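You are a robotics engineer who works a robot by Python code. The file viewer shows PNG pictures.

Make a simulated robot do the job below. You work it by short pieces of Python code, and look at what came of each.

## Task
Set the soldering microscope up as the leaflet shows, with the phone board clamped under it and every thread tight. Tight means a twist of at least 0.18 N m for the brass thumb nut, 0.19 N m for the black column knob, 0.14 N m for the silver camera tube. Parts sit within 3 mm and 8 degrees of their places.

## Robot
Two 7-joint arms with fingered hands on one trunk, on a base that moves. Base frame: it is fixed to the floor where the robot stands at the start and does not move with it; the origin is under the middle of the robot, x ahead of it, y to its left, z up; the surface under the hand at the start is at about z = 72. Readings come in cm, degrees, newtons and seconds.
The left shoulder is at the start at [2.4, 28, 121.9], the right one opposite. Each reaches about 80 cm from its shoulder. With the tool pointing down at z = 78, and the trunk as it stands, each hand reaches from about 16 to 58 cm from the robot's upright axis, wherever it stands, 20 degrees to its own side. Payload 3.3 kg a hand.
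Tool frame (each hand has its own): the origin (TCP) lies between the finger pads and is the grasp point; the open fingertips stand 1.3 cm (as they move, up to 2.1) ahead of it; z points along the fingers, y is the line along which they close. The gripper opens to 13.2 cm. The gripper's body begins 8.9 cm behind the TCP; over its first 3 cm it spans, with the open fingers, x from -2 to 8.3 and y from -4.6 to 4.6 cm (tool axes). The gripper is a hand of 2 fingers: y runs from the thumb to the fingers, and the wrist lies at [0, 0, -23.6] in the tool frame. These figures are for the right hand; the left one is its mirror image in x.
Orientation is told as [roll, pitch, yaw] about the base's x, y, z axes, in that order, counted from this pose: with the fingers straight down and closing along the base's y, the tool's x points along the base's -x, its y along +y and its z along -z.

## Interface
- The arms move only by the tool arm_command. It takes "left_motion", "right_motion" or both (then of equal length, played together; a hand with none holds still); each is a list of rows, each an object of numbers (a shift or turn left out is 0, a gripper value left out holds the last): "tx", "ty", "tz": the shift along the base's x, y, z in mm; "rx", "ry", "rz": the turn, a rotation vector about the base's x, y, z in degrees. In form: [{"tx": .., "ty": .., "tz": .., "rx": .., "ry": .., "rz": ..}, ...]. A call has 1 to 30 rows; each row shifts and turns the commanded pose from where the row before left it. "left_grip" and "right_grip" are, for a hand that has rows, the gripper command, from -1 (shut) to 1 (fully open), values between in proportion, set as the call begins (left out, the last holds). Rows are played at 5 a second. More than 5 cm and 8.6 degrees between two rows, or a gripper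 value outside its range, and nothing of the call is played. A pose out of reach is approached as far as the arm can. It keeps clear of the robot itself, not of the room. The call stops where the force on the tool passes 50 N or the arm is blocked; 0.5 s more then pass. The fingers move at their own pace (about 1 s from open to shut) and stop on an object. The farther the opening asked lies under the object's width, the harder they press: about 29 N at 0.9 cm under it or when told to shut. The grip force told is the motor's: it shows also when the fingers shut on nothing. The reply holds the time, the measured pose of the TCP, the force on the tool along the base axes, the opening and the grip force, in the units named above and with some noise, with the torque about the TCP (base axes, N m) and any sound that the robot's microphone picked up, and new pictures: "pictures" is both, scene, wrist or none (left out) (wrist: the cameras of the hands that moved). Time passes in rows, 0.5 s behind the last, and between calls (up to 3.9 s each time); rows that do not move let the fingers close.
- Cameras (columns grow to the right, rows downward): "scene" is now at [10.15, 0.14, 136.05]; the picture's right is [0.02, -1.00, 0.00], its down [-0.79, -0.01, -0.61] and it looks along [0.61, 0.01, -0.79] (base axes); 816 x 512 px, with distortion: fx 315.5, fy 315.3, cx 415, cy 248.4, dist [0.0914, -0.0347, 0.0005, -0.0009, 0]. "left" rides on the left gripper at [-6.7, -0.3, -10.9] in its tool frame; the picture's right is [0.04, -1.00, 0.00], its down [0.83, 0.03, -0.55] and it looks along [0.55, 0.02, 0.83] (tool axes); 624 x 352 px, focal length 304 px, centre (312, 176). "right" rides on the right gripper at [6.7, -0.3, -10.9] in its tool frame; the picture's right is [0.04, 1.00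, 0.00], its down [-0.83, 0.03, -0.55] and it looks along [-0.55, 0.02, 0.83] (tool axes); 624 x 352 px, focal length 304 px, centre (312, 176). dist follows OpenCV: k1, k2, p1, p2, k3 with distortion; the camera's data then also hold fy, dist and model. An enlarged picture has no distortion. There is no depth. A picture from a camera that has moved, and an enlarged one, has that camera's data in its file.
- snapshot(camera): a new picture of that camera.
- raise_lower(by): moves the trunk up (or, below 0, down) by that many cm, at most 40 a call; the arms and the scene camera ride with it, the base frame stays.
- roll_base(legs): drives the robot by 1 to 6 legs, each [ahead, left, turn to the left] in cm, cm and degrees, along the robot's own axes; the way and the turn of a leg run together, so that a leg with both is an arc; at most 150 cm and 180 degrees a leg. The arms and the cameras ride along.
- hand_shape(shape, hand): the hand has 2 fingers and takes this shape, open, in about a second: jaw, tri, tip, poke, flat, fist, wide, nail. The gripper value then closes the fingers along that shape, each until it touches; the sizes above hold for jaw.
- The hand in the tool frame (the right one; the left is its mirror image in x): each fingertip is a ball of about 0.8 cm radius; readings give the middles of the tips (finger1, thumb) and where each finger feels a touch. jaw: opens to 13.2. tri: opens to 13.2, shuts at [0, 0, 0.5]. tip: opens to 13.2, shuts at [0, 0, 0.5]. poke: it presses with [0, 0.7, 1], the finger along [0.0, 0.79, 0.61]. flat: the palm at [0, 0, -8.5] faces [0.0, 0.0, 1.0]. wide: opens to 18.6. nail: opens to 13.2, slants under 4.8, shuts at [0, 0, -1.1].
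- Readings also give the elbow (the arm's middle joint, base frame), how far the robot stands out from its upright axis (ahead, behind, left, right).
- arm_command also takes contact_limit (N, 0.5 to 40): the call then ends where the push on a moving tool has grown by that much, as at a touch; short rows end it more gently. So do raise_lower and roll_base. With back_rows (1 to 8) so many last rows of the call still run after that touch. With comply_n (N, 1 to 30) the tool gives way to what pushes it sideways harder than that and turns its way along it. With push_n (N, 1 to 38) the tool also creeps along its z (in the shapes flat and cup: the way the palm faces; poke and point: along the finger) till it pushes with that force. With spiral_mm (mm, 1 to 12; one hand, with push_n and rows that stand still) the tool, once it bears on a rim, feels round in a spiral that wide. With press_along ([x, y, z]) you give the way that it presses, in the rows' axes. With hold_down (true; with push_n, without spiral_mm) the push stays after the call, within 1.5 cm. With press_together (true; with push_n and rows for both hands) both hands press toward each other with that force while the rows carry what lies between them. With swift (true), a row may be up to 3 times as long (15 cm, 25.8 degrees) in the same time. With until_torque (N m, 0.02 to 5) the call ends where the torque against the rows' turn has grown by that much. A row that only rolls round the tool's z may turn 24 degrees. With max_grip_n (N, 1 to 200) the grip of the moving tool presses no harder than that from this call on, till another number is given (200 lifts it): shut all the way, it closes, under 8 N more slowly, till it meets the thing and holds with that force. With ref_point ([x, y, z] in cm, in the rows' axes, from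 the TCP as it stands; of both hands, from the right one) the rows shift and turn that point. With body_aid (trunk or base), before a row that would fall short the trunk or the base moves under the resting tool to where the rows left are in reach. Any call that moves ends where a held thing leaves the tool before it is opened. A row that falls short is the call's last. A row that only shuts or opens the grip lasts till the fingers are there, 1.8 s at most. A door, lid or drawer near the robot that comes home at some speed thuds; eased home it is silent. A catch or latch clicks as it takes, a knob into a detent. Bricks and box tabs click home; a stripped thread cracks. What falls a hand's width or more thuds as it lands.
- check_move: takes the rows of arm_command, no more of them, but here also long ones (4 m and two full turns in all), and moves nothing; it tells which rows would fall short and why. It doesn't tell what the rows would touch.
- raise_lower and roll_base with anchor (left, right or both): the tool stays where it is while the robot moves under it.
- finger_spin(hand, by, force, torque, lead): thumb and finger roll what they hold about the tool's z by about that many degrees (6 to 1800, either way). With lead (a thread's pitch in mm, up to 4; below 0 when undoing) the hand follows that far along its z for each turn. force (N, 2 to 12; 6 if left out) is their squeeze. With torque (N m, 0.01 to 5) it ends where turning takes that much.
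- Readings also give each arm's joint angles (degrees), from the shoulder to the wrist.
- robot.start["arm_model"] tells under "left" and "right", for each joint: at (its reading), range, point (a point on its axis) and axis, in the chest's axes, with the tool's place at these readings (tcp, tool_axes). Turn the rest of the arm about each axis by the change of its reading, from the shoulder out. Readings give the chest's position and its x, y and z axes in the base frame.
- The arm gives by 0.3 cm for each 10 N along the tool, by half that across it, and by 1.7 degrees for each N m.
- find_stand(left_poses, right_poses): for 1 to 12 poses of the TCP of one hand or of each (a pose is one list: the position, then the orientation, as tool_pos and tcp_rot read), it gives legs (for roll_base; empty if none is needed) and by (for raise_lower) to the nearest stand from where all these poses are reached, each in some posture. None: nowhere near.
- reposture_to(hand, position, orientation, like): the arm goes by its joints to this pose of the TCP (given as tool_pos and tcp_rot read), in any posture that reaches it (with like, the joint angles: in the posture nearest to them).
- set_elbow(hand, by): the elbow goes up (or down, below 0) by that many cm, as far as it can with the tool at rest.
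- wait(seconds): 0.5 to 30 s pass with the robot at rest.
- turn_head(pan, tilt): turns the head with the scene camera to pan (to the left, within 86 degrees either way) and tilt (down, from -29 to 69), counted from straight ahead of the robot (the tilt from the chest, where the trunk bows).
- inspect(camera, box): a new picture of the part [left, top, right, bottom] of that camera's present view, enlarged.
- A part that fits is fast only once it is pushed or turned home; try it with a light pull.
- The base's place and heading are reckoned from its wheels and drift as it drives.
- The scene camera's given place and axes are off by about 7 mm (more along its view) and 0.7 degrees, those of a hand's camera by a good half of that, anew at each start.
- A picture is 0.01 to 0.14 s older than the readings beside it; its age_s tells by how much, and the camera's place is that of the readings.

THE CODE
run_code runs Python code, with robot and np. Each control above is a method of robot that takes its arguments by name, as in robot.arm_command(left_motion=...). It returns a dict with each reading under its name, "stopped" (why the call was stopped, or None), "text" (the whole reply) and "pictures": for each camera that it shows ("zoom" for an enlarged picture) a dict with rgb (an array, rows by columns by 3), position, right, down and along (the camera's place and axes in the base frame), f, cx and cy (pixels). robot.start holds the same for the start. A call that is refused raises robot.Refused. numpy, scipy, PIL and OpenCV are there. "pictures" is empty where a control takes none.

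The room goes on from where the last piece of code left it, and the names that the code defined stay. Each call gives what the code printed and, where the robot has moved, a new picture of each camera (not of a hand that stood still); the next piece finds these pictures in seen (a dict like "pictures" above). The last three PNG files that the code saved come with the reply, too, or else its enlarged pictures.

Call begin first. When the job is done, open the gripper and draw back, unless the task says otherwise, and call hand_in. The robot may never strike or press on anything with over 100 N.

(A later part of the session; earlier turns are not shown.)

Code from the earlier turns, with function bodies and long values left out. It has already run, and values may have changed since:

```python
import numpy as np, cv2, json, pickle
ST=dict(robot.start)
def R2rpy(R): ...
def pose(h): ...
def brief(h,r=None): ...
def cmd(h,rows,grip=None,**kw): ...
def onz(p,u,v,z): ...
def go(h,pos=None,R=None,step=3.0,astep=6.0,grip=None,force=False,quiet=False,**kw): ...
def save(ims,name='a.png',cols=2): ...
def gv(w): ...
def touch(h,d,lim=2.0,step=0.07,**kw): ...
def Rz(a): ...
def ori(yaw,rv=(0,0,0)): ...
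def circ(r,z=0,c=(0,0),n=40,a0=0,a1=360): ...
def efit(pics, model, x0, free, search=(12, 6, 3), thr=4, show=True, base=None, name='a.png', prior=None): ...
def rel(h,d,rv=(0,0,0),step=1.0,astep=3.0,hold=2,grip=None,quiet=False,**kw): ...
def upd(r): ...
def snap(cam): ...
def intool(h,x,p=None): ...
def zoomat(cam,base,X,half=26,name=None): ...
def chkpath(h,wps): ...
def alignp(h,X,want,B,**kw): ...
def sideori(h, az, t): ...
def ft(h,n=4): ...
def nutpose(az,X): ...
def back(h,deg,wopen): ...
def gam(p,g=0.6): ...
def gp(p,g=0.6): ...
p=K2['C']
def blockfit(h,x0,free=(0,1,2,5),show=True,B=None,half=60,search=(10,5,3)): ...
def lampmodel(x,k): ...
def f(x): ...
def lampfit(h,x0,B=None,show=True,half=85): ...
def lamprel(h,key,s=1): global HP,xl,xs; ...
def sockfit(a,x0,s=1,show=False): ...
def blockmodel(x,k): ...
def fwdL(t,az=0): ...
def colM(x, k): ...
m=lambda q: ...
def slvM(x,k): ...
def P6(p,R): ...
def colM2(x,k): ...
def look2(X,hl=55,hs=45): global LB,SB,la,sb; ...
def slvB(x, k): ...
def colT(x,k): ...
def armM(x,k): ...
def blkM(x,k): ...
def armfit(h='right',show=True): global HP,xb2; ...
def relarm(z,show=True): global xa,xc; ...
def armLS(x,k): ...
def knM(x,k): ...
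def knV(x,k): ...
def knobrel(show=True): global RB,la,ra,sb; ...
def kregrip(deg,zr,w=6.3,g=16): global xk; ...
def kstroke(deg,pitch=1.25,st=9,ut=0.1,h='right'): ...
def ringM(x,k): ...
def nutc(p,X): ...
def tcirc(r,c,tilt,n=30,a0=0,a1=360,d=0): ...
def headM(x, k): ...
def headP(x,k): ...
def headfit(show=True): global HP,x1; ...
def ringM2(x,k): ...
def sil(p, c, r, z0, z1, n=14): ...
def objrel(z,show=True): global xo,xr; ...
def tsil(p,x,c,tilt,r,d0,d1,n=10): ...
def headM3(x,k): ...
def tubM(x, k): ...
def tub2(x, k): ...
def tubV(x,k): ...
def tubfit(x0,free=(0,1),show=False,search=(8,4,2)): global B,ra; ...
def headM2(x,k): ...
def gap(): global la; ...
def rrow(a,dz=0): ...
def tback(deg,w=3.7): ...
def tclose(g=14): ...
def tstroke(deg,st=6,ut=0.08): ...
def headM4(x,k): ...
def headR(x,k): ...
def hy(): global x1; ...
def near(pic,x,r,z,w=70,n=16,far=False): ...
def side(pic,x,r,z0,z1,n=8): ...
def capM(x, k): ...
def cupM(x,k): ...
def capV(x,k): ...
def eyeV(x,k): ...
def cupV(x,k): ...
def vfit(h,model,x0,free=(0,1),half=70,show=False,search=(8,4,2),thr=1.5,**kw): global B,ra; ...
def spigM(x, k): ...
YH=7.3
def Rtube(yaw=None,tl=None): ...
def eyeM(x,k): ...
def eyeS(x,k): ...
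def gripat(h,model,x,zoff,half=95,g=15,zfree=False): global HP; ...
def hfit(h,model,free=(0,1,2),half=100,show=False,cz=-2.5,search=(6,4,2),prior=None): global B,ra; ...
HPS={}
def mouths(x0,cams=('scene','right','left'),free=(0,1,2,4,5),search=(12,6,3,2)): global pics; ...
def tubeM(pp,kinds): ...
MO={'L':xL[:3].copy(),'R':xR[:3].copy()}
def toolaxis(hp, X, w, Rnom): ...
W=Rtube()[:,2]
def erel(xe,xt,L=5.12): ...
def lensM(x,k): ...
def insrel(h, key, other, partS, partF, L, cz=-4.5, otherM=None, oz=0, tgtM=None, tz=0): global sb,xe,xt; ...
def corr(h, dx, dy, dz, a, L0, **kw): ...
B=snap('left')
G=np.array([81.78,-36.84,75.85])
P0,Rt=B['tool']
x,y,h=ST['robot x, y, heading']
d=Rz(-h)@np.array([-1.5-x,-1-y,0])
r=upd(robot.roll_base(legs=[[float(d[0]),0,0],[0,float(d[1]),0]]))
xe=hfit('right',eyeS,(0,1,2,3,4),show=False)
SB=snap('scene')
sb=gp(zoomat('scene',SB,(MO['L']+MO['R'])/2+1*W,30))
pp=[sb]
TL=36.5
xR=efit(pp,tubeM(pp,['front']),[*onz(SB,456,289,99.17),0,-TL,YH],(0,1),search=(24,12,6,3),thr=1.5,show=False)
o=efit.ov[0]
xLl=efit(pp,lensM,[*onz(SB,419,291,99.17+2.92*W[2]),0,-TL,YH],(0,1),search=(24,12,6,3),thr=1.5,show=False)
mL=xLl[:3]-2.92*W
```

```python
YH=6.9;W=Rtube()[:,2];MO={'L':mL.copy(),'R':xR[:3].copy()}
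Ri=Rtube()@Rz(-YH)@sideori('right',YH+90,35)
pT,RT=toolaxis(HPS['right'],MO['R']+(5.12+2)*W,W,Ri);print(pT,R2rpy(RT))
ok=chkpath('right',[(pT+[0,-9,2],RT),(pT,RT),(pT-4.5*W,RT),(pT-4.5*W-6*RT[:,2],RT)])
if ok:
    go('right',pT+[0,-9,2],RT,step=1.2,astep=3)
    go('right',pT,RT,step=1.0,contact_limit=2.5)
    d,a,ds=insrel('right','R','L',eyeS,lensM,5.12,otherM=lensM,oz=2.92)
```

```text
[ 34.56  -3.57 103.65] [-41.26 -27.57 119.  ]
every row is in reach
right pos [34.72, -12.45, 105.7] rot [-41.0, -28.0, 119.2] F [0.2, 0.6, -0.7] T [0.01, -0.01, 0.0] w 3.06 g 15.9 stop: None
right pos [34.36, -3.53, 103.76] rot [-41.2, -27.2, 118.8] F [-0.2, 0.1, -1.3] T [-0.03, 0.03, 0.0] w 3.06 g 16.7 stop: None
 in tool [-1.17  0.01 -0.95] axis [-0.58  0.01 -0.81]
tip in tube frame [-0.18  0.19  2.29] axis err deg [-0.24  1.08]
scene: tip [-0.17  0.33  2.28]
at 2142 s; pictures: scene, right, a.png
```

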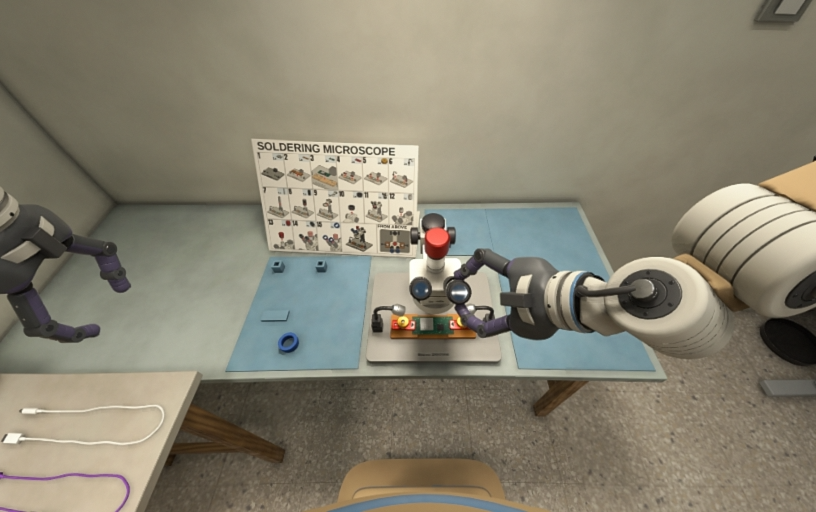

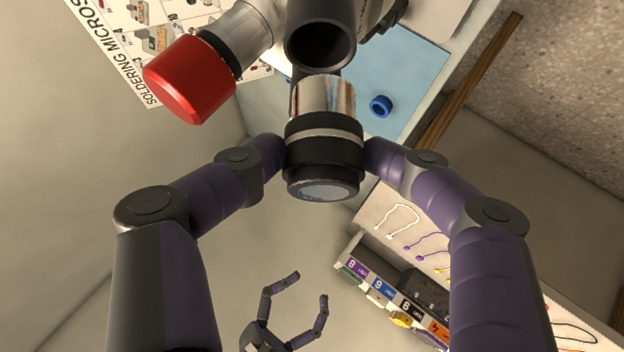

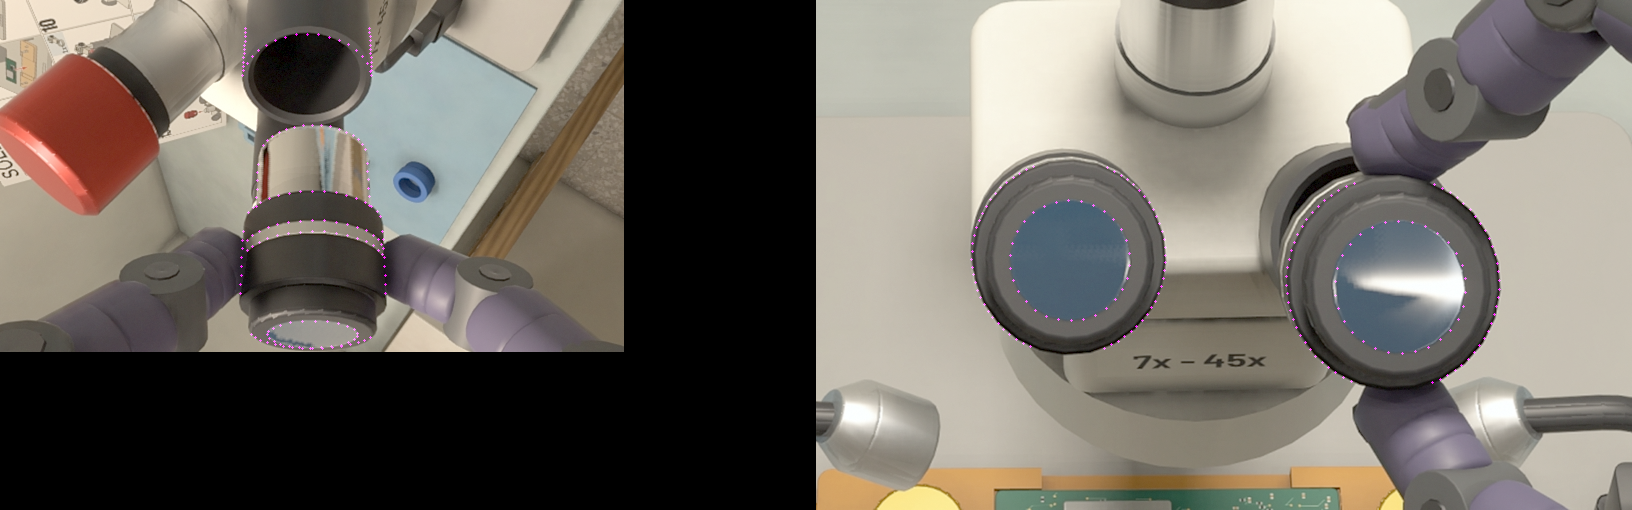

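```python
corr('right',0.17,-0.29,-1.9,a,3.6)
d,a,ds=insrel('right','R','L',eyeS,lensM,5.12,otherM=lensM,oz=2.92)
```

```text
right pos [35.53, -3.83, 102.29] rot [-41.9, -27.9, 119.6] F [-0.2, -0.4, -0.4] T [0.0, 0.01, -0.01] w 3.06 g 16.4 stop: None
 in tool [-1.17 -0.   -0.94] axis [-0.59  0.01 -0.81]
tip in tube frame [-0.09 -0.08  0.36] axis err deg [-0.18  0.61]
scene: tip [-0.07  0.    0.35]
at 2144 s; pictures: scene, right, a.png
```

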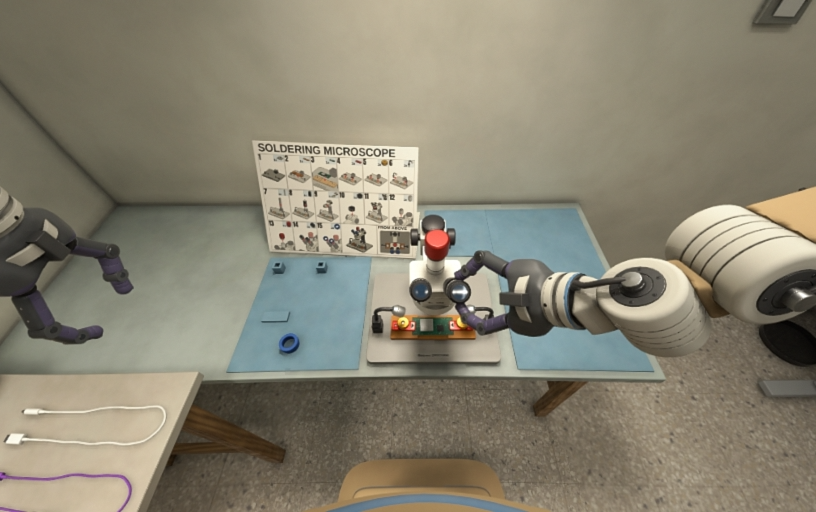

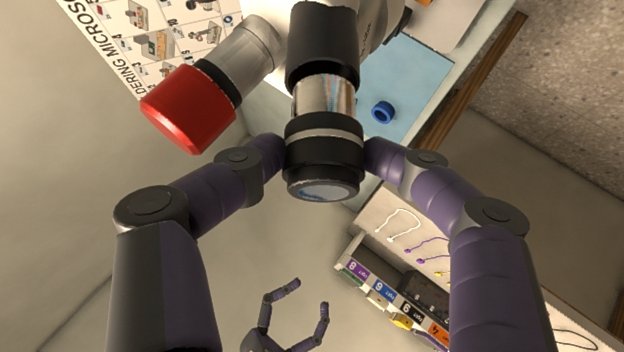

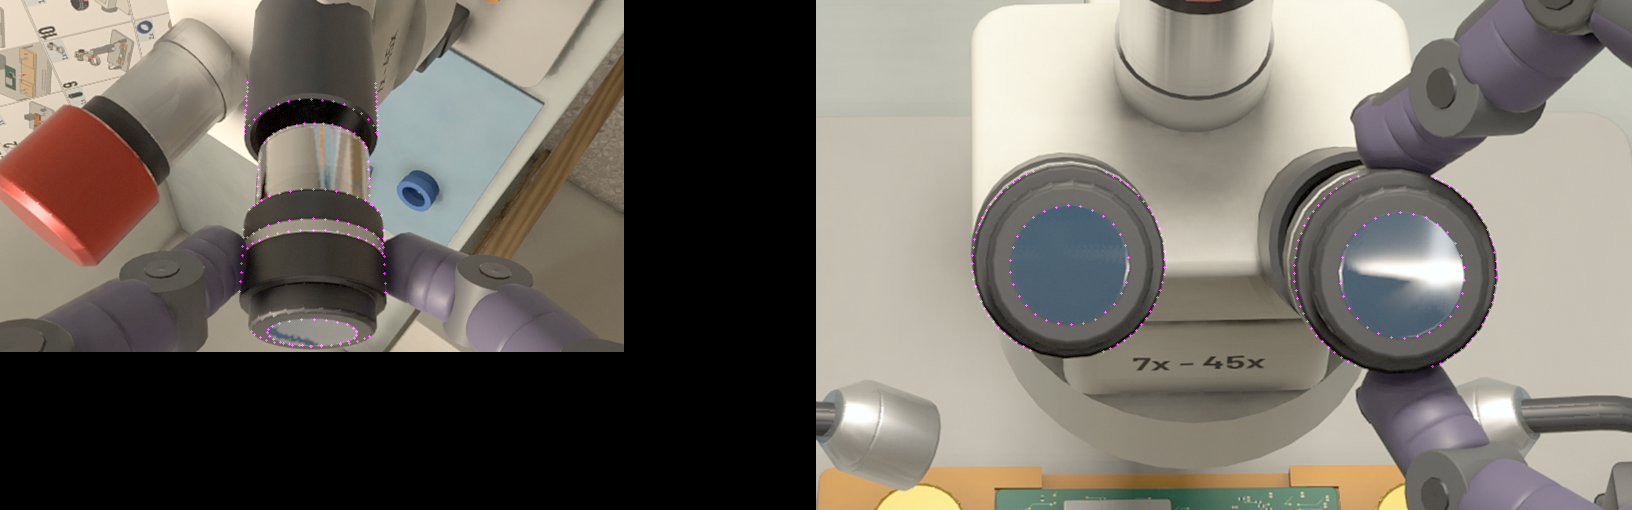

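```python
p0=snap('right')['tool'][0]
rel('right',Rtube()@[0.07,0.03,-0.1],quiet=True)
r=touch('right',-3.0*W,lim=3.8,step=0.06);print(r['stopped']);F,T=ft('right',4);print(Rtube().T@F)
B=snap('right');print(Rtube().T@(B['tool'][0]-p0));save([gp(zoomat('right',B,MO['R']+0.5*W,80))])
```

```text
right pos [37.03, -3.61, 99.94] rot [-41.4, -28.0, 119.4] F [2.3, 1.6, 2.0] T [0.06, -0.06, -0.01] w 3.16 g 16.2 stop: stopped in row 19 (right hand): the force on the tool changed by as much as was asked; the commanded pose now lies on the row's line, as far along as the tool got
stopped in row 19 (right hand): the force on the tool changed by as much as was asked; the commanded pose now lies on the row's line, as far along as the tool got
[ 3.46  0.72 -0.01]
[-0.22 -0.01 -2.82]
at 2157 s; pictures: scene, right, a.png
```

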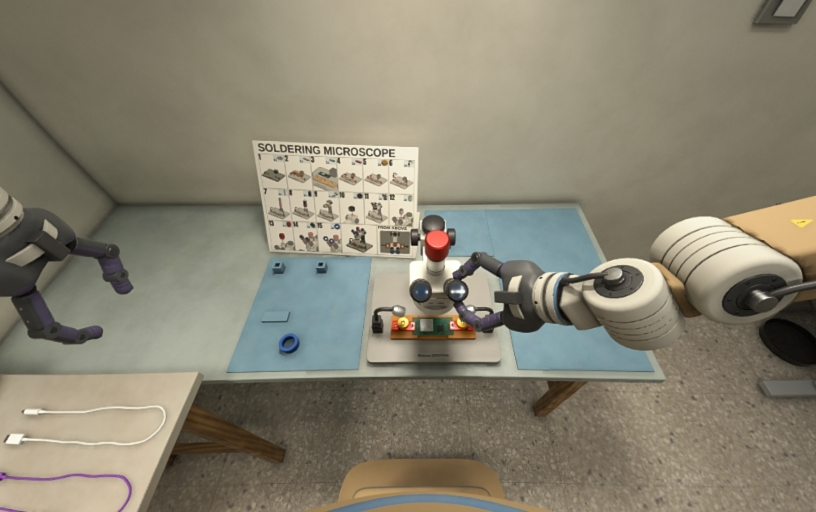

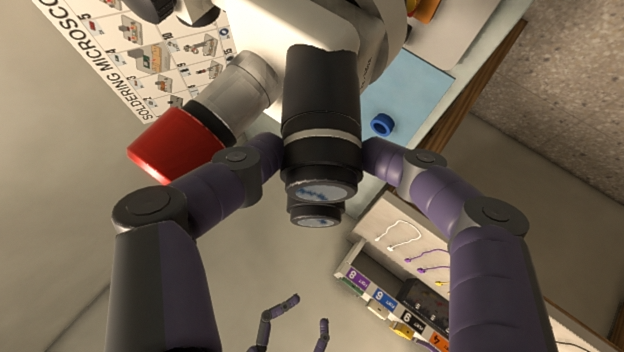

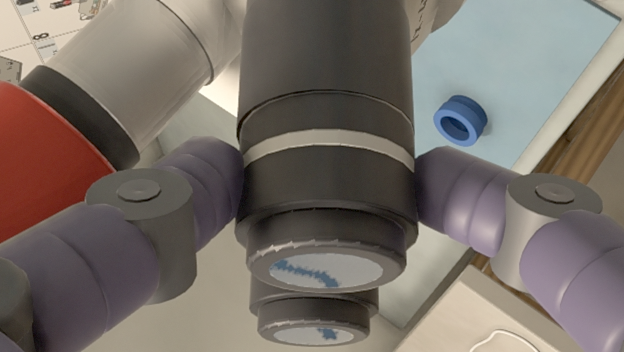

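```python
rel('right',Rtube()@[0.15,0,0],step=0.08)
r=cmd('right',[{'tx':0}]*7,push_n=4,press_along=[float(v) for v in -W]);brief('right')
r=cmd('right',[{'tx':0}]*6,gv(4.6));brief('right')
Rn=pose('right')[1]
rel('right',-6*Rn[:,2],step=0.6,contact_limit=2.5)
B=snap('right');ra=gp(zoomat('right',B,MO['R']+0.5*W,50));SB=snap('scene');sb=gp(zoomat('scene',SB,(MO['L']+MO['R'])/2+1*W,30));save([ra,sb])
ok=chkpath('right',[([34,-18,108],sideori('right',YH+90,25)),([46,-27,94],ori(97)),([50,-23,84],ori(97)),([50,-27,80],sideori('right',YH+90,35)),([50,-23.3,74.2],sideori('right',YH+90,35))])
```

```text
right pos [37.08, -3.6, 99.98] rot [-41.4, -28.0, 119.4] F [0.3, 0.9, 0.8] T [-0.01, -0.04, 0.01] w 3.13 g 15.7 stop: None
right pos [37.12, -3.63, 100.11] rot [-41.4, -28.1, 119.4] F [-1.6, -0.4, 4.1] T [0.02, -0.1, 0.01] w 3.12 g 15.8 stop: None
right pos [37.13, -3.64, 100.08] rot [-41.3, -28.0, 119.3] F [-0.5, -0.1, -0.3] T [0.0, 0.05, -0.02] w 4.6 g 0.1 stop: None
right pos [34.75, -7.48, 103.81] rot [-41.3, -28.0, 119.3] F [0.2, 0.3, 0.2] T [-0.02, 0.0, 0.02] w 4.6 g 0.0 stop: None
right hand would fall short: row 8, 9, 10 (row 8: the arm is stretched; short by 0.9 cm and 5.0 degrees; the last pose is in reach with the trunk moved by -15.0 cm; with body_aid the robot looks for a place from which the rows are in reach)
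at 2165 s; pictures: scene, right, a.png
```

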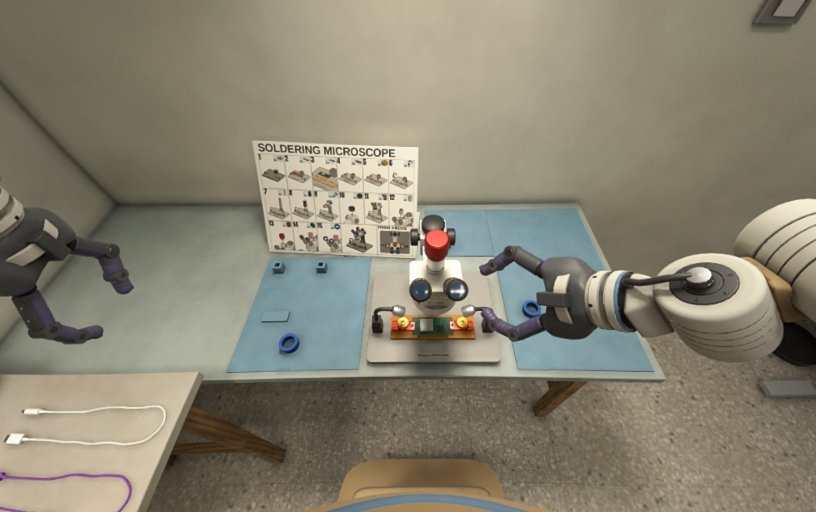

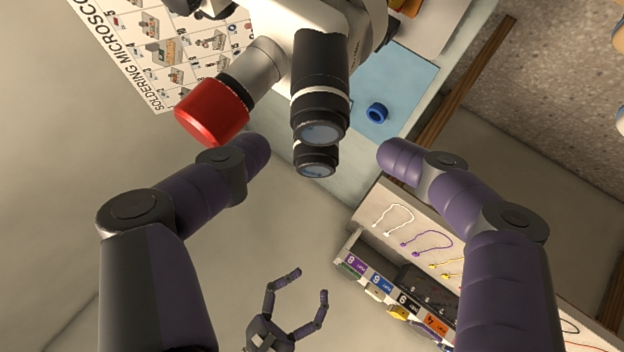

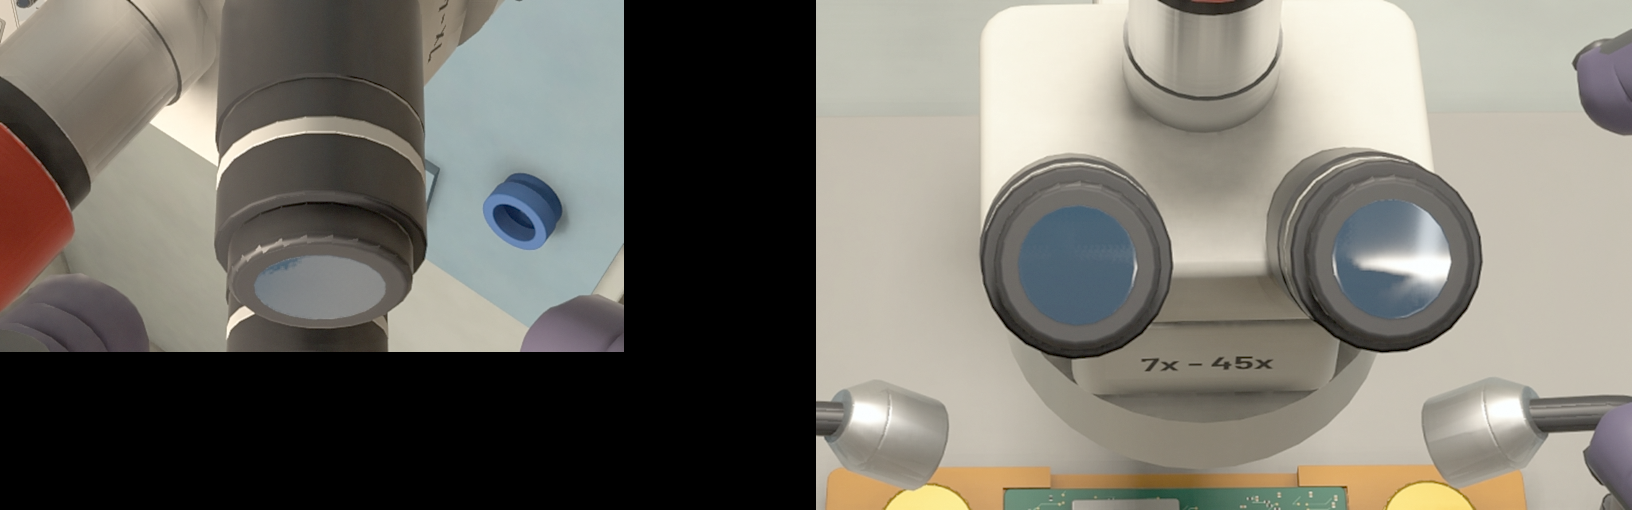

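```python
go('right',[36,-18,107],sideori('right',YH+90,25),step=1.5,astep=4,grip=gv(5.5))
go('right',[46,-24,106],ori(97),step=1.5,astep=4)
go('left',[33,38,106],ori(97),step=1.5,grip=gv(5.5))
r=upd(robot.raise_lower(by=-18));brief('left');brief('right')
go('right',[49.5,-25,83],ori(97),step=1.2,contact_limit=3)
go('left',[35.5,36,83],ori(97),step=1.2,contact_limit=3)
RB=snap('right');LB=snap('left');save([RB,LB])
```

```text
right pos [36.03, -18.03, 107.21] rot [-0.3, -25.1, 96.9] F [0.8, -0.9, 0.0] T [0.02, 0.03, 0.01] w 5.48 g 0.1 stop: None
right pos [46.06, -24.25, 105.94] rot [0.3, -0.2, 97.0] F [-0.4, -0.9, -0.4] T [-0.02, -0.02, -0.01] w 5.48 g 0.1 stop: None
left pos [33.07, 38.04, 106.05] rot [0.0, -0.1, 96.9] F [-0.2, 1.2, 0.7] T [-0.01, 0.03, 0.03] w 5.39 g 0.0 stop: None
left pos [32.95, 37.84, 88.41] rot [-0.1, -0.1, 96.9] F [0.0, 0.1, 0.5] T [0.02, -0.01, 0.0] w 5.38 g 0.1 stop: None
right pos [45.97, -24.12, 88.06] rot [0.3, -0.2, 97.0] F [-0.1, 0.5, -0.7] T [0.0, -0.01, -0.02] w 5.48 g 0.0 stop: None
right pos [49.61, -25.13, 82.86] rot [-0.2, 0.2, 97.1] F [0.1, 0.5, -0.6] T [0.01, -0.01, 0.0] w 5.48 g 0.0 stop: None
left pos [35.65, 35.97, 83.13] rot [0.0, -0.2, 96.9] F [-0.7, -0.4, 0.4] T [-0.01, -0.04, -0.02] w 5.38 g 0.1 stop: None
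at 2181 s; pictures: scene, right, left, a.png
```

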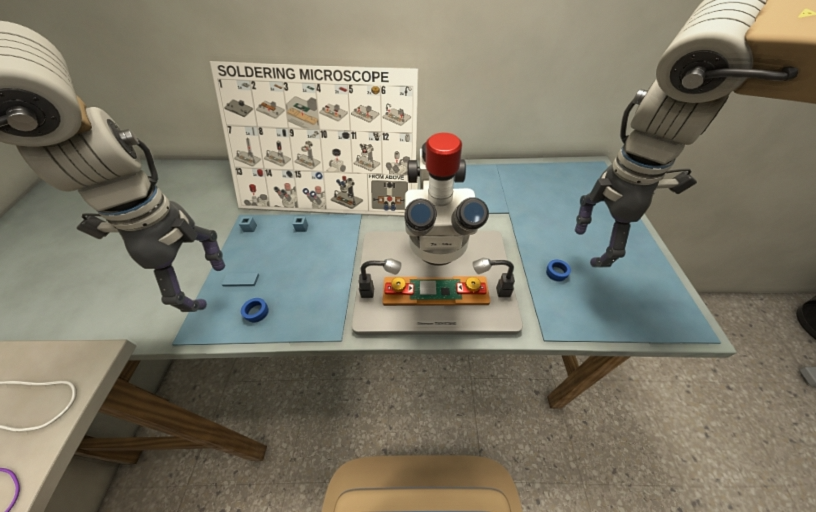

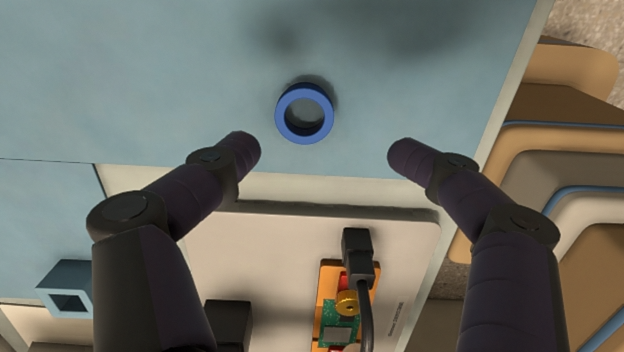

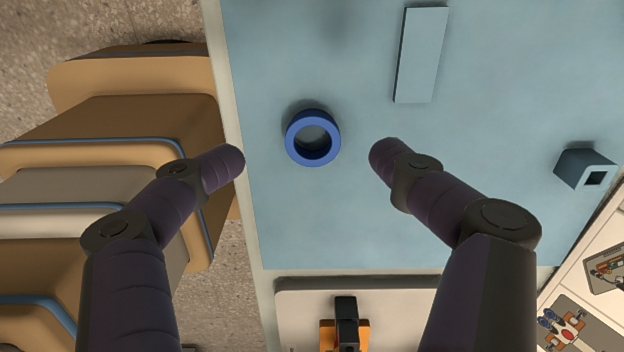

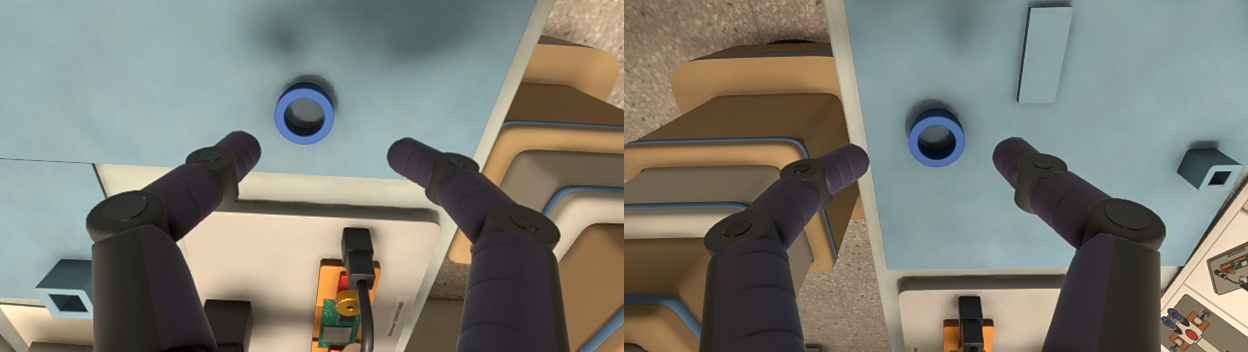

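```python
RB=snap('right');LB=snap('left');save([RB['rgb'],LB['rgb']])
```

```text
at 2181 s; pictures: a.png
```

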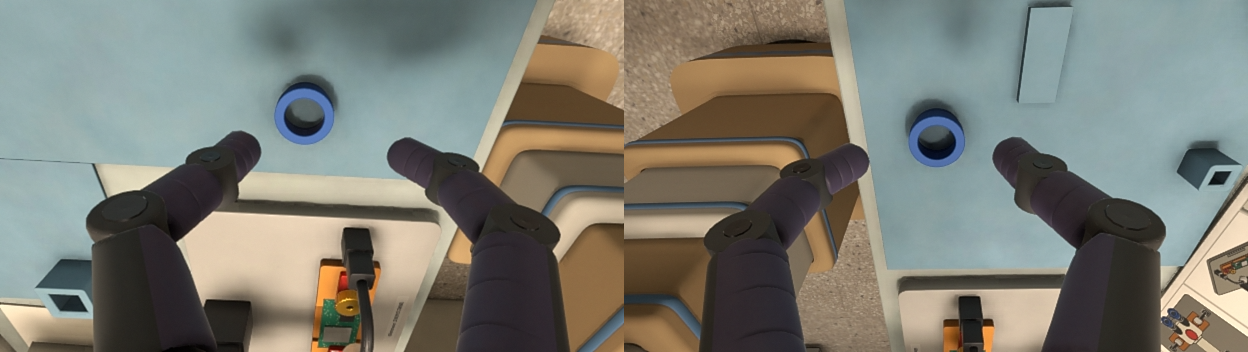

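```python
print(onz(RB,(304,115),74.6) if True else 0, onz(LB,(312,141),74.6))
p=onz(RB,(304,115),74.6);xr=vfit('right',cupV,[*p,0,0,0],free=(0,1,2),half=55,search=(12,6,3));o=efit.ov[0]
p=onz(LB,(312,141),74.6);xl=vfit('left',cupV,[*p,0,0,0],free=(0,1,2),half=55,search=(12,6,3));save([o,efit.ov[0]])
```

```text
Traceback (most recent call last):
  File "code281", line 1, in <module>
    print(onz(RB,(304,115),74.6) if True else 0, onz(LB,(312,141),74.6))
          ~~~^^^^^^^^^^^^^^^^^^^
TypeError: onz() missing 1 required positional argument: 'z'
at 2181 s; pictures: none, as the robot has not moved
```

```python
p=onz(RB,304,115,74.6);xr=vfit('right',cupV,[*p,0,0,0],free=(0,1,2),half=55,search=(12,6,3));o=efit.ov[0]
p=onz(LB,312,141,74.6);xl=vfit('left',cupV,[*p,0,0,0],free=(0,1,2),half=55,search=(12,6,3));save([o,efit.ov[0]])
```

```text
efit [ 50.17 -23.23  74.79   0.     0.     0.  ] n 66 med 0.28 inl 0.98
 in tool [-1.65 -1.06  8.17]
efit [36.19 32.74 74.74  0.    0.    0.  ] n 66 med 0.22 inl 0.98
 in tool [ 3.33 -0.18  8.3 ]
at 2181 s; pictures: a.png
```

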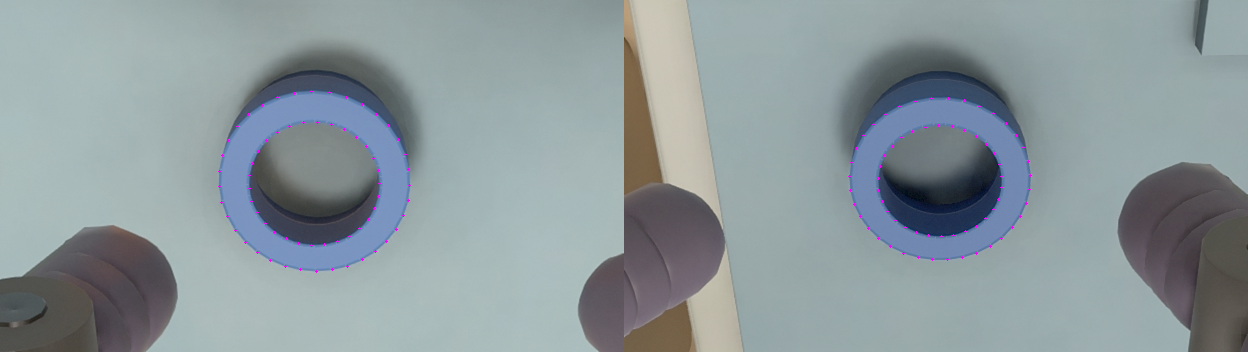

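```python
RpR=sideori('right',YH+90,35);RpL=sideori('left',YH-90,35)
def tcpfor(G,R): return np.array(G)-R@np.array([0,-0.03,0.45])
go('right',tcpfor(xr[:3]+[0,0,3.0],RpR),RpR,step=1.5,astep=4,grip=gv(5.6),contact_limit=4)
go('left',tcpfor(xl[:3]+[0,0,3.0],RpL),RpL,step=1.5,astep=4,grip=gv(5.6),contact_limit=4)
xr=vfit('right',cupV,xr,free=(0,1,2),half=70,search=(12,6,3));o=efit.ov[0]
xl=vfit('left',cupV,xl,free=(0,1,2),half=70,search=(12,6,3));save([o,efit.ov[0]])
```

```text
right pos [50.07, -23.28, 78.13] rot [0.3, -35.1, 96.7] F [-0.4, 0.8, 0.4] T [-0.02, -0.02, -0.02] w 5.48 g 0.0 stop: None
left pos [35.96, 33.15, 78.24] rot [0.5, 35.0, 97.2] F [-0.2, 0.3, 0.1] T [0.01, -0.02, 0.02] w 5.46 g 0.1 stop: None
efit [ 50.06 -22.95  74.7    0.     0.     0.  ] n 31 med 1.36 inl 0.55
 in tool [ 1.84 -0.04  2.93]
efit [36.32 32.84 74.6   0.    0.    0.  ] n 65 med 0.31 inl 1.0
 in tool [-1.7  -0.28  3.11]
at 2186 s; pictures: scene, right, left, a.png
```

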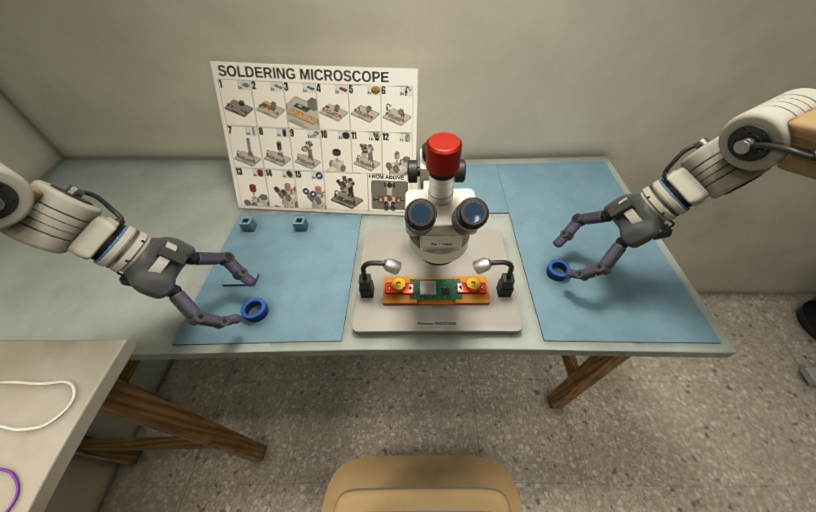

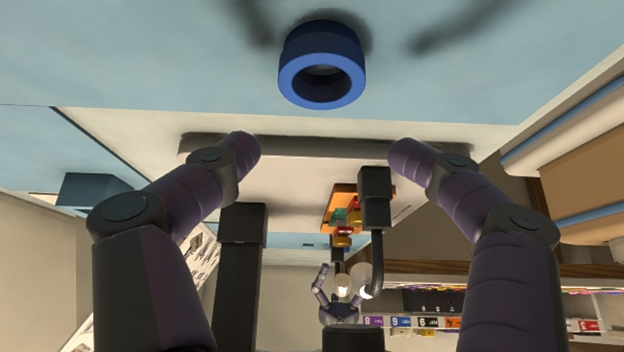

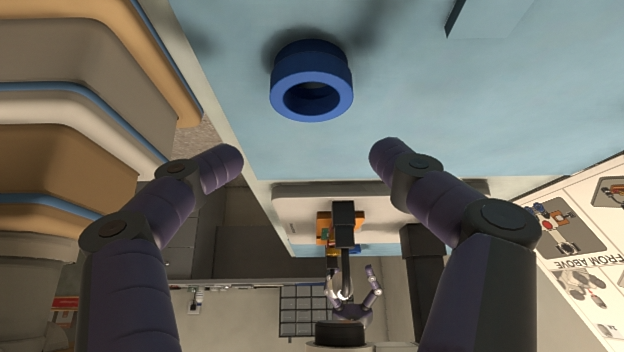

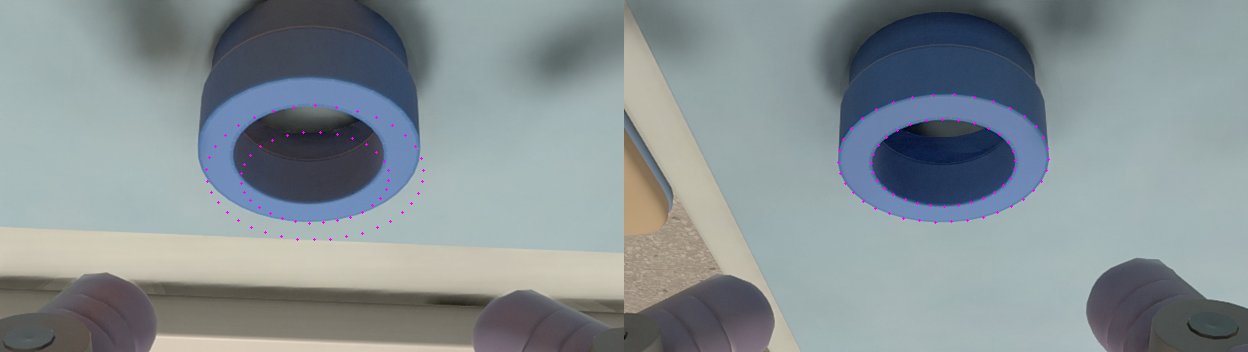

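```python
def cupS(x,k):
    p=ra
    return np.vstack([circ(2.04,0,n=36),circ(1.4,0,n=30),near(p,x,2.04,-1.0,60),side(p,x,2.04,-0.9,-0.1,5),near(p,x,1.88,-2.05,55),side(p,x,1.88,-1.95,-1.4,4)])
B=snap('right');ra=gp(zoomat('right',B,xr[:3],70));p=onz(ra,309,150,74.62);print(p)
xr=vfit('right',cupV,[*p,0,0,0],free=(0,1,2),half=70,search=(8,4,2))
xr2=vfit('right',cupS,xr,free=(0,1,2),half=70,search=(6,4,2));o=efit.ov[0]
xl2=vfit('left',cupS,xl,free=(0,1,2),half=70,search=(6,4,2));save([o,efit.ov[0]])
```

```text
[ 50.23 -23.59  74.62]
efit [ 50.26 -23.39  74.55   0.     0.     0.  ] n 66 med 0.36 inl 0.97
 in tool [ 2.3  -0.19  2.79]
efit [ 50.27 -23.39  74.56   0.     0.     0.  ] n 113 med 0.47 inl 0.83
 in tool [ 2.3  -0.19  2.79]
efit [36.32 32.84 74.59  0.    0.    0.  ] n 114 med 0.4 inl 0.91
 in tool [-1.7  -0.28  3.11]
at 2186 s; pictures: a.png
```

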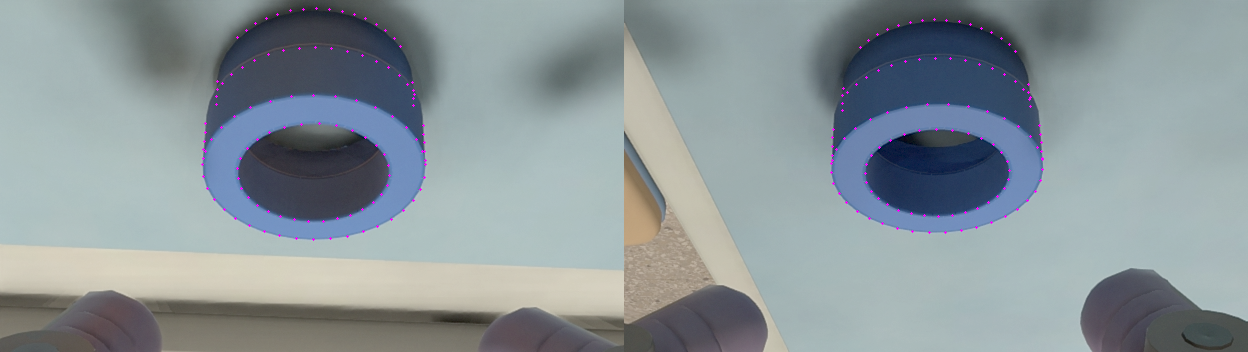

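```python
go('right',tcpfor(xr2[:3]+[0,0,-0.5],RpR),RpR,step=0.5,contact_limit=2.5)
xr=gripat('right',cupS,xr2,-0.55,half=95);o=efit.ov[0]
go('left',tcpfor(xl2[:3]+[0,0,-0.5],RpL),RpL,step=0.5,contact_limit=2.5)
xl=gripat('left',cupS,xl2,-0.55,half=95);save([o,efit.ov[0]]);brief('left');brief('right')
```

```text
right pos [49.99, -23.76, 74.52] rot [-0.3, -35.0, 96.9] F [0.0, 0.1, 0.4] T [0.03, -0.04, 0.01] w 5.48 g 0.1 stop: None
 in tool [-0.09 -0.42 -0.22]
[ 50.2  -23.73  74.56] [ 0.42 -0.26  0.05]
 in tool [-0.31 -0.1   0.23]
[ 50.16 -23.47  74.56] [ 0.05  0.13 -0.19]
 in tool [-0.28 -0.01 -0.07]
[ 50.17 -23.7   74.56] [-0.01 -0.07  0.03]
left pos [36.15, 33.2, 74.39] rot [0.0, 35.6, 97.0] F [0.0, 0.0, -0.5] T [0.0, 0.0, -0.01] w 5.46 g 0.1 stop: None
 in tool [0.42 0.02 0.15]
[36.08 32.8  74.59] [-0.03 -0.18 -0.06]
 in tool [ 0.31 -0.09  0.03]
[36.17 32.87 74.59] [ 0.06  0.   -0.03]
left pos [35.94, 33.0, 74.38] rot [-0.1, 35.6, 97.0] F [-0.8, -0.3, 0.7] T [0.01, -0.01, 0.05] w 5.46 g 0.0 stop: None
right pos [50.56, -23.99, 74.42] rot [-0.3, -35.0, 96.9] F [0.6, 0.0, 0.6] T [-0.01, 0.0, 0.0] w 5.48 g 0.3 stop: None
at 2194 s; pictures: scene, right, left, a.png
```

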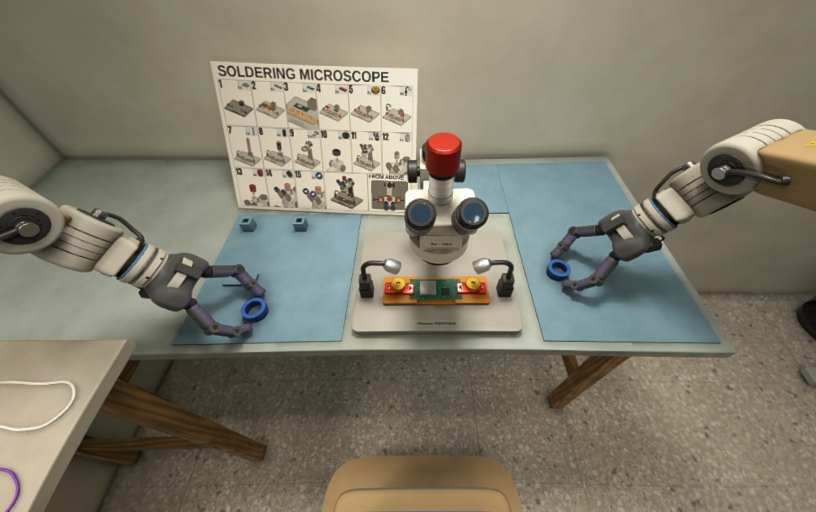

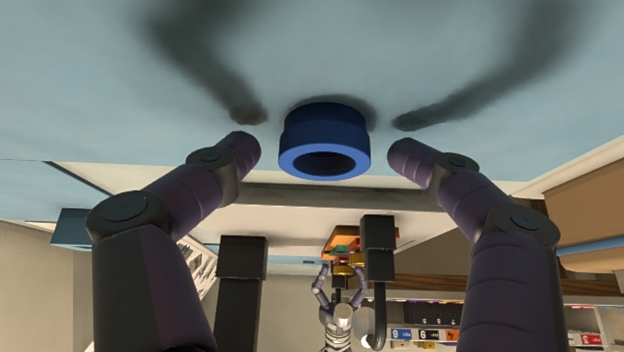

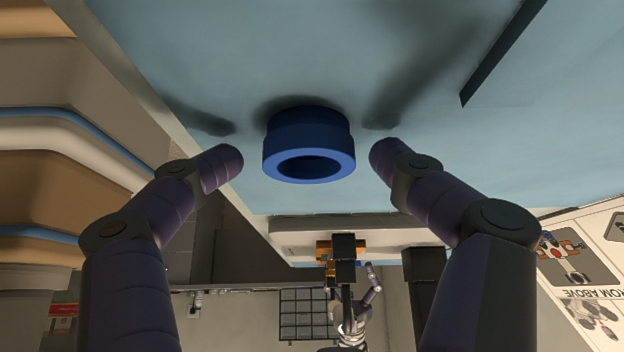

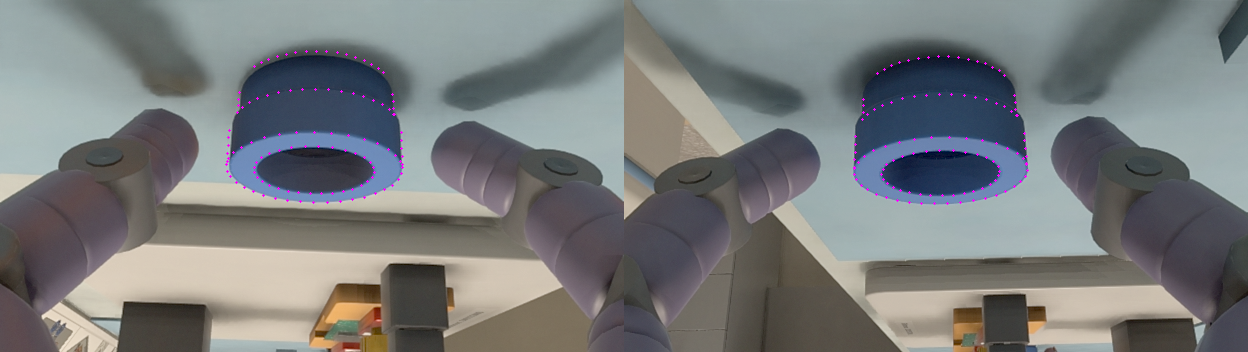

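```python
ovs=[]
for h,x in (('right',xr),('left',xl)):
    for i in range(2):
        x=vfit(h,cupS,x,free=(0,1,2),half=60,search=(8,4,2));P0,Rt=B['tool'];print(x[:3], x[:3]+[0,0,-0.55]-(P0+Rt@np.array([0,-0.03,0.45])))
    ovs.append(efit.ov[0])
    if h=='right': xr=x
    else: xl=x
save(ovs)
```

```text
efit [ 50.13 -23.57  74.5    0.     0.     0.  ] n 101 med 0.62 inl 0.88
 in tool [-0.36  0.02  0.06]
[ 50.13 -23.57  74.5 ] [-0.06  0.07 -0.03]
efit [ 50.13 -23.57  74.5    0.     0.     0.  ] n 100 med 0.53 inl 0.89
 in tool [-0.36  0.02  0.07]
[ 50.13 -23.57  74.5 ] [-0.06  0.07 -0.03]
efit [36.16 33.   74.66  0.    0.    0.  ] n 103 med 0.48 inl 0.83
 in tool [ 0.23 -0.1  -0.1 ]
[36.16 33.   74.66] [0.06 0.14 0.03]
efit [36.16 33.   74.66  0.    0.    0.  ] n 102 med 0.44 inl 0.84
 in tool [ 0.23 -0.1  -0.1 ]
[36.16 33.   74.66] [0.06 0.14 0.03]
at 2194 s; pictures: a.png
```

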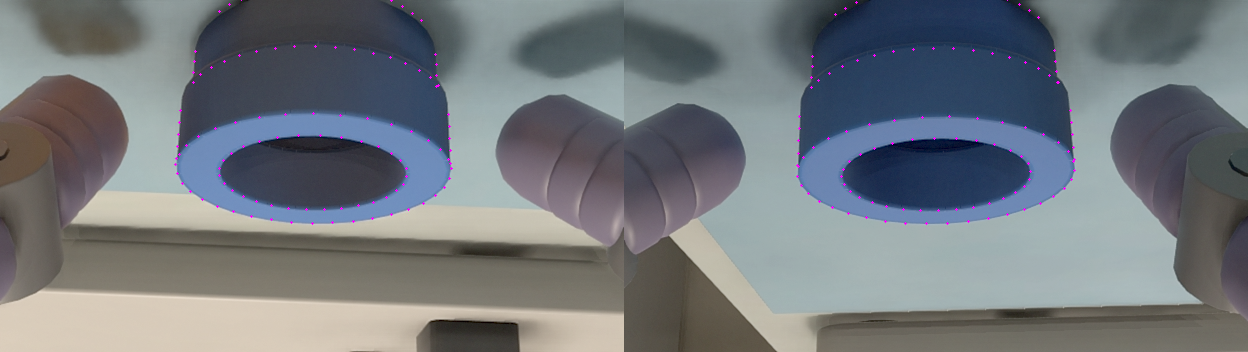

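```python
rel('right',[-0.04,0.06,0],quiet=True);rel('left',[0.05,0.1,0],quiet=True)
for h in('right','left'):
    r=cmd(h,[{'tx':0}]*8,grip=-1,max_grip_n=3);brief(h)
    r=cmd(h,[{'tx':0}]*4,grip=-1,max_grip_n=9);brief(h)
ovs=[]
xr=vfit('right',cupS,xr,free=(0,1,2,3,4),half=75,search=(8,4,2));ovs.append(efit.ov[0]);HPS['right']=intool('right',xr,B)
xl=vfit('left',cupS,xl,free=(0,1,2,3,4),half=75,search=(8,4,2));ovs.append(efit.ov[0]);HPS['left']=intool('left',xl,B);save(ovs)
```

```text
right pos [50.37, -23.7, 74.42] rot [-0.3, -35.0, 96.9] F [0.5, -0.1, -0.1] T [0.01, -0.01, -0.02] w 3.59 g 3.2 stop: None
right pos [50.37, -23.69, 74.41] rot [-0.3, -35.0, 96.9] F [-0.7, 0.9, 1.0] T [-0.04, -0.04, 0.0] w 3.63 g 8.4 stop: None
left pos [36.16, 33.05, 74.34] rot [-0.1, 35.6, 97.0] F [0.4, -0.5, 0.5] T [0.0, 0.01, 0.0] w 3.45 g 3.3 stop: None
left pos [36.16, 33.05, 74.34] rot [-0.1, 35.6, 97.0] F [-0.2, 0.4, -0.4] T [-0.01, 0.01, 0.02] w 3.4 g 8.9 stop: None
efit [ 50.2  -23.66  74.49  -0.55  -0.11   0.  ] n 114 med 0.46 inl 0.9
 in tool [-0.26  0.01 -0.16]
efit [35.86 33.17 74.76  0.95  0.09  0.  ] n 106 med 0.52 inl 0.9
 in tool [ 0.21  0.1  -0.36]
at 2202 s; pictures: scene, right, left, a.png
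```

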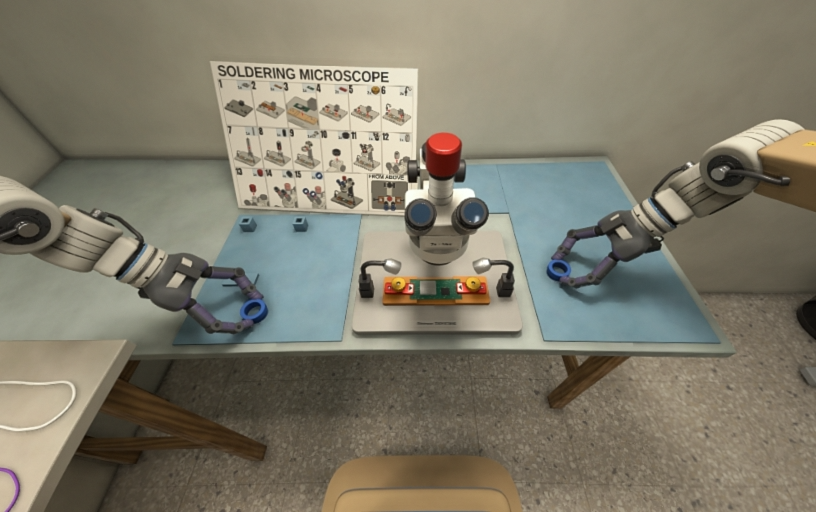

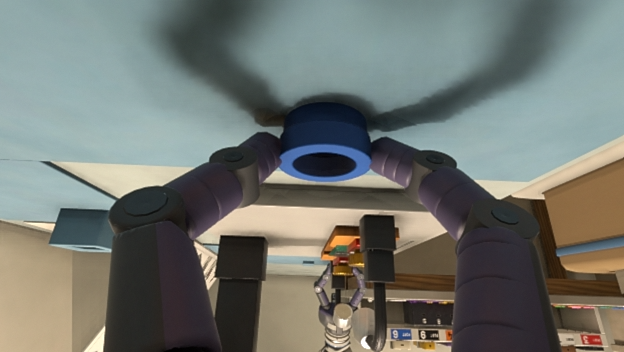

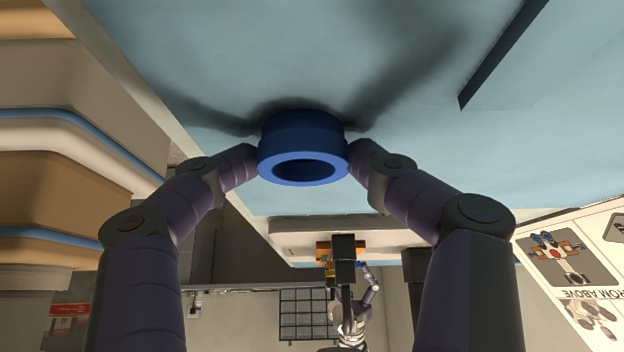

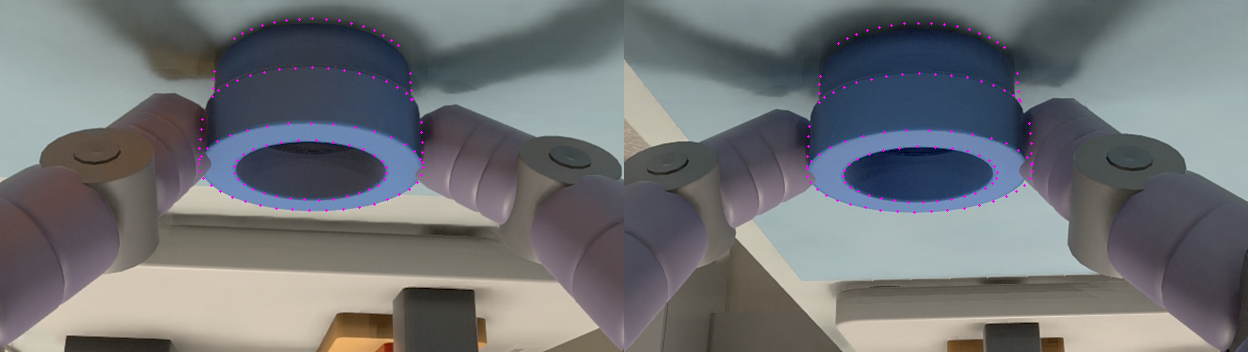

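```python
r=robot.wait(seconds=0.5);upd(r);print(r['text'])
SB=snap('scene');a=gp(zoomat('scene',SB,xr[:3],28));b=gp(zoomat('scene',SB,xl[:3],28));save([a['rgb'],b['rgb']])
```

```text
time_s: 2202.4
left_tool_pos: [36.16, 33.05, 74.34]
left_tcp_rot: [-0.1, 35.6, 97.0]
left_contact_force: [1.1, 0.4, 0.1]
left_mean force: [0.03, 0.13, 0.08]
left_ft_torque: [-0.02, 0.01, 0.01]
left_gripper_width: 3.4
left_grasp_force: 8.6
left_shape: jaw
left_fingertips: [[-0.06, 2.54, 0.52], [0.06, -2.43, 0.47]]
left_touch: [[0.0, 2.07, 0.44], [0.01, -1.88, 0.57]]
left_joint angles: [90.3, 55.8, -116.6, 84.1, -41.3, 31.5, -54.6]
left_elbow: [14.61, 51.29, 110.2]
right_tool_pos: [50.37, -23.69, 74.41]
right_tcp_rot: [-0.3, -35.0, 96.9]
right_contact_force: [0.2, 0.4, -0.2]
right_mean force: [0.93, -0.09, -0.28]
right_ft_torque: [0.01, 0.02, 0.02]
right_gripper_width: 3.63
right_grasp_force: 9.6
right_shape: jaw
right_fingertips: [[-0.08, 2.57, 0.45], [0.03, -2.58, 0.49]]
right_touch: [[-0.03, 2.05, 0.56], [0.03, -2.06, 0.4]]
right_joint angles: [87.2, 36.4, -114.3, 54.0, -47.5, 43.7, -61.0]
right_elbow: [31.0, -41.38, 108.48]
trunk travel left (down, up): [-40.5, 35.6]
robot x, y, heading: [-1.13, -1.51, 6.4]
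stands out: [55.5, 30.4, 57.6, 50.1]
chest position: [0.33, -1.21, 112.12]
chest axes: [[0.9925, 0.1094, -0.0552], [-0.1096, 0.994, -0.0003], [0.0548, 0.0064, 0.9985]]
head pan, tilt: [0.1, 50.1]
at 2202 s; pictures: scene, a.png
```

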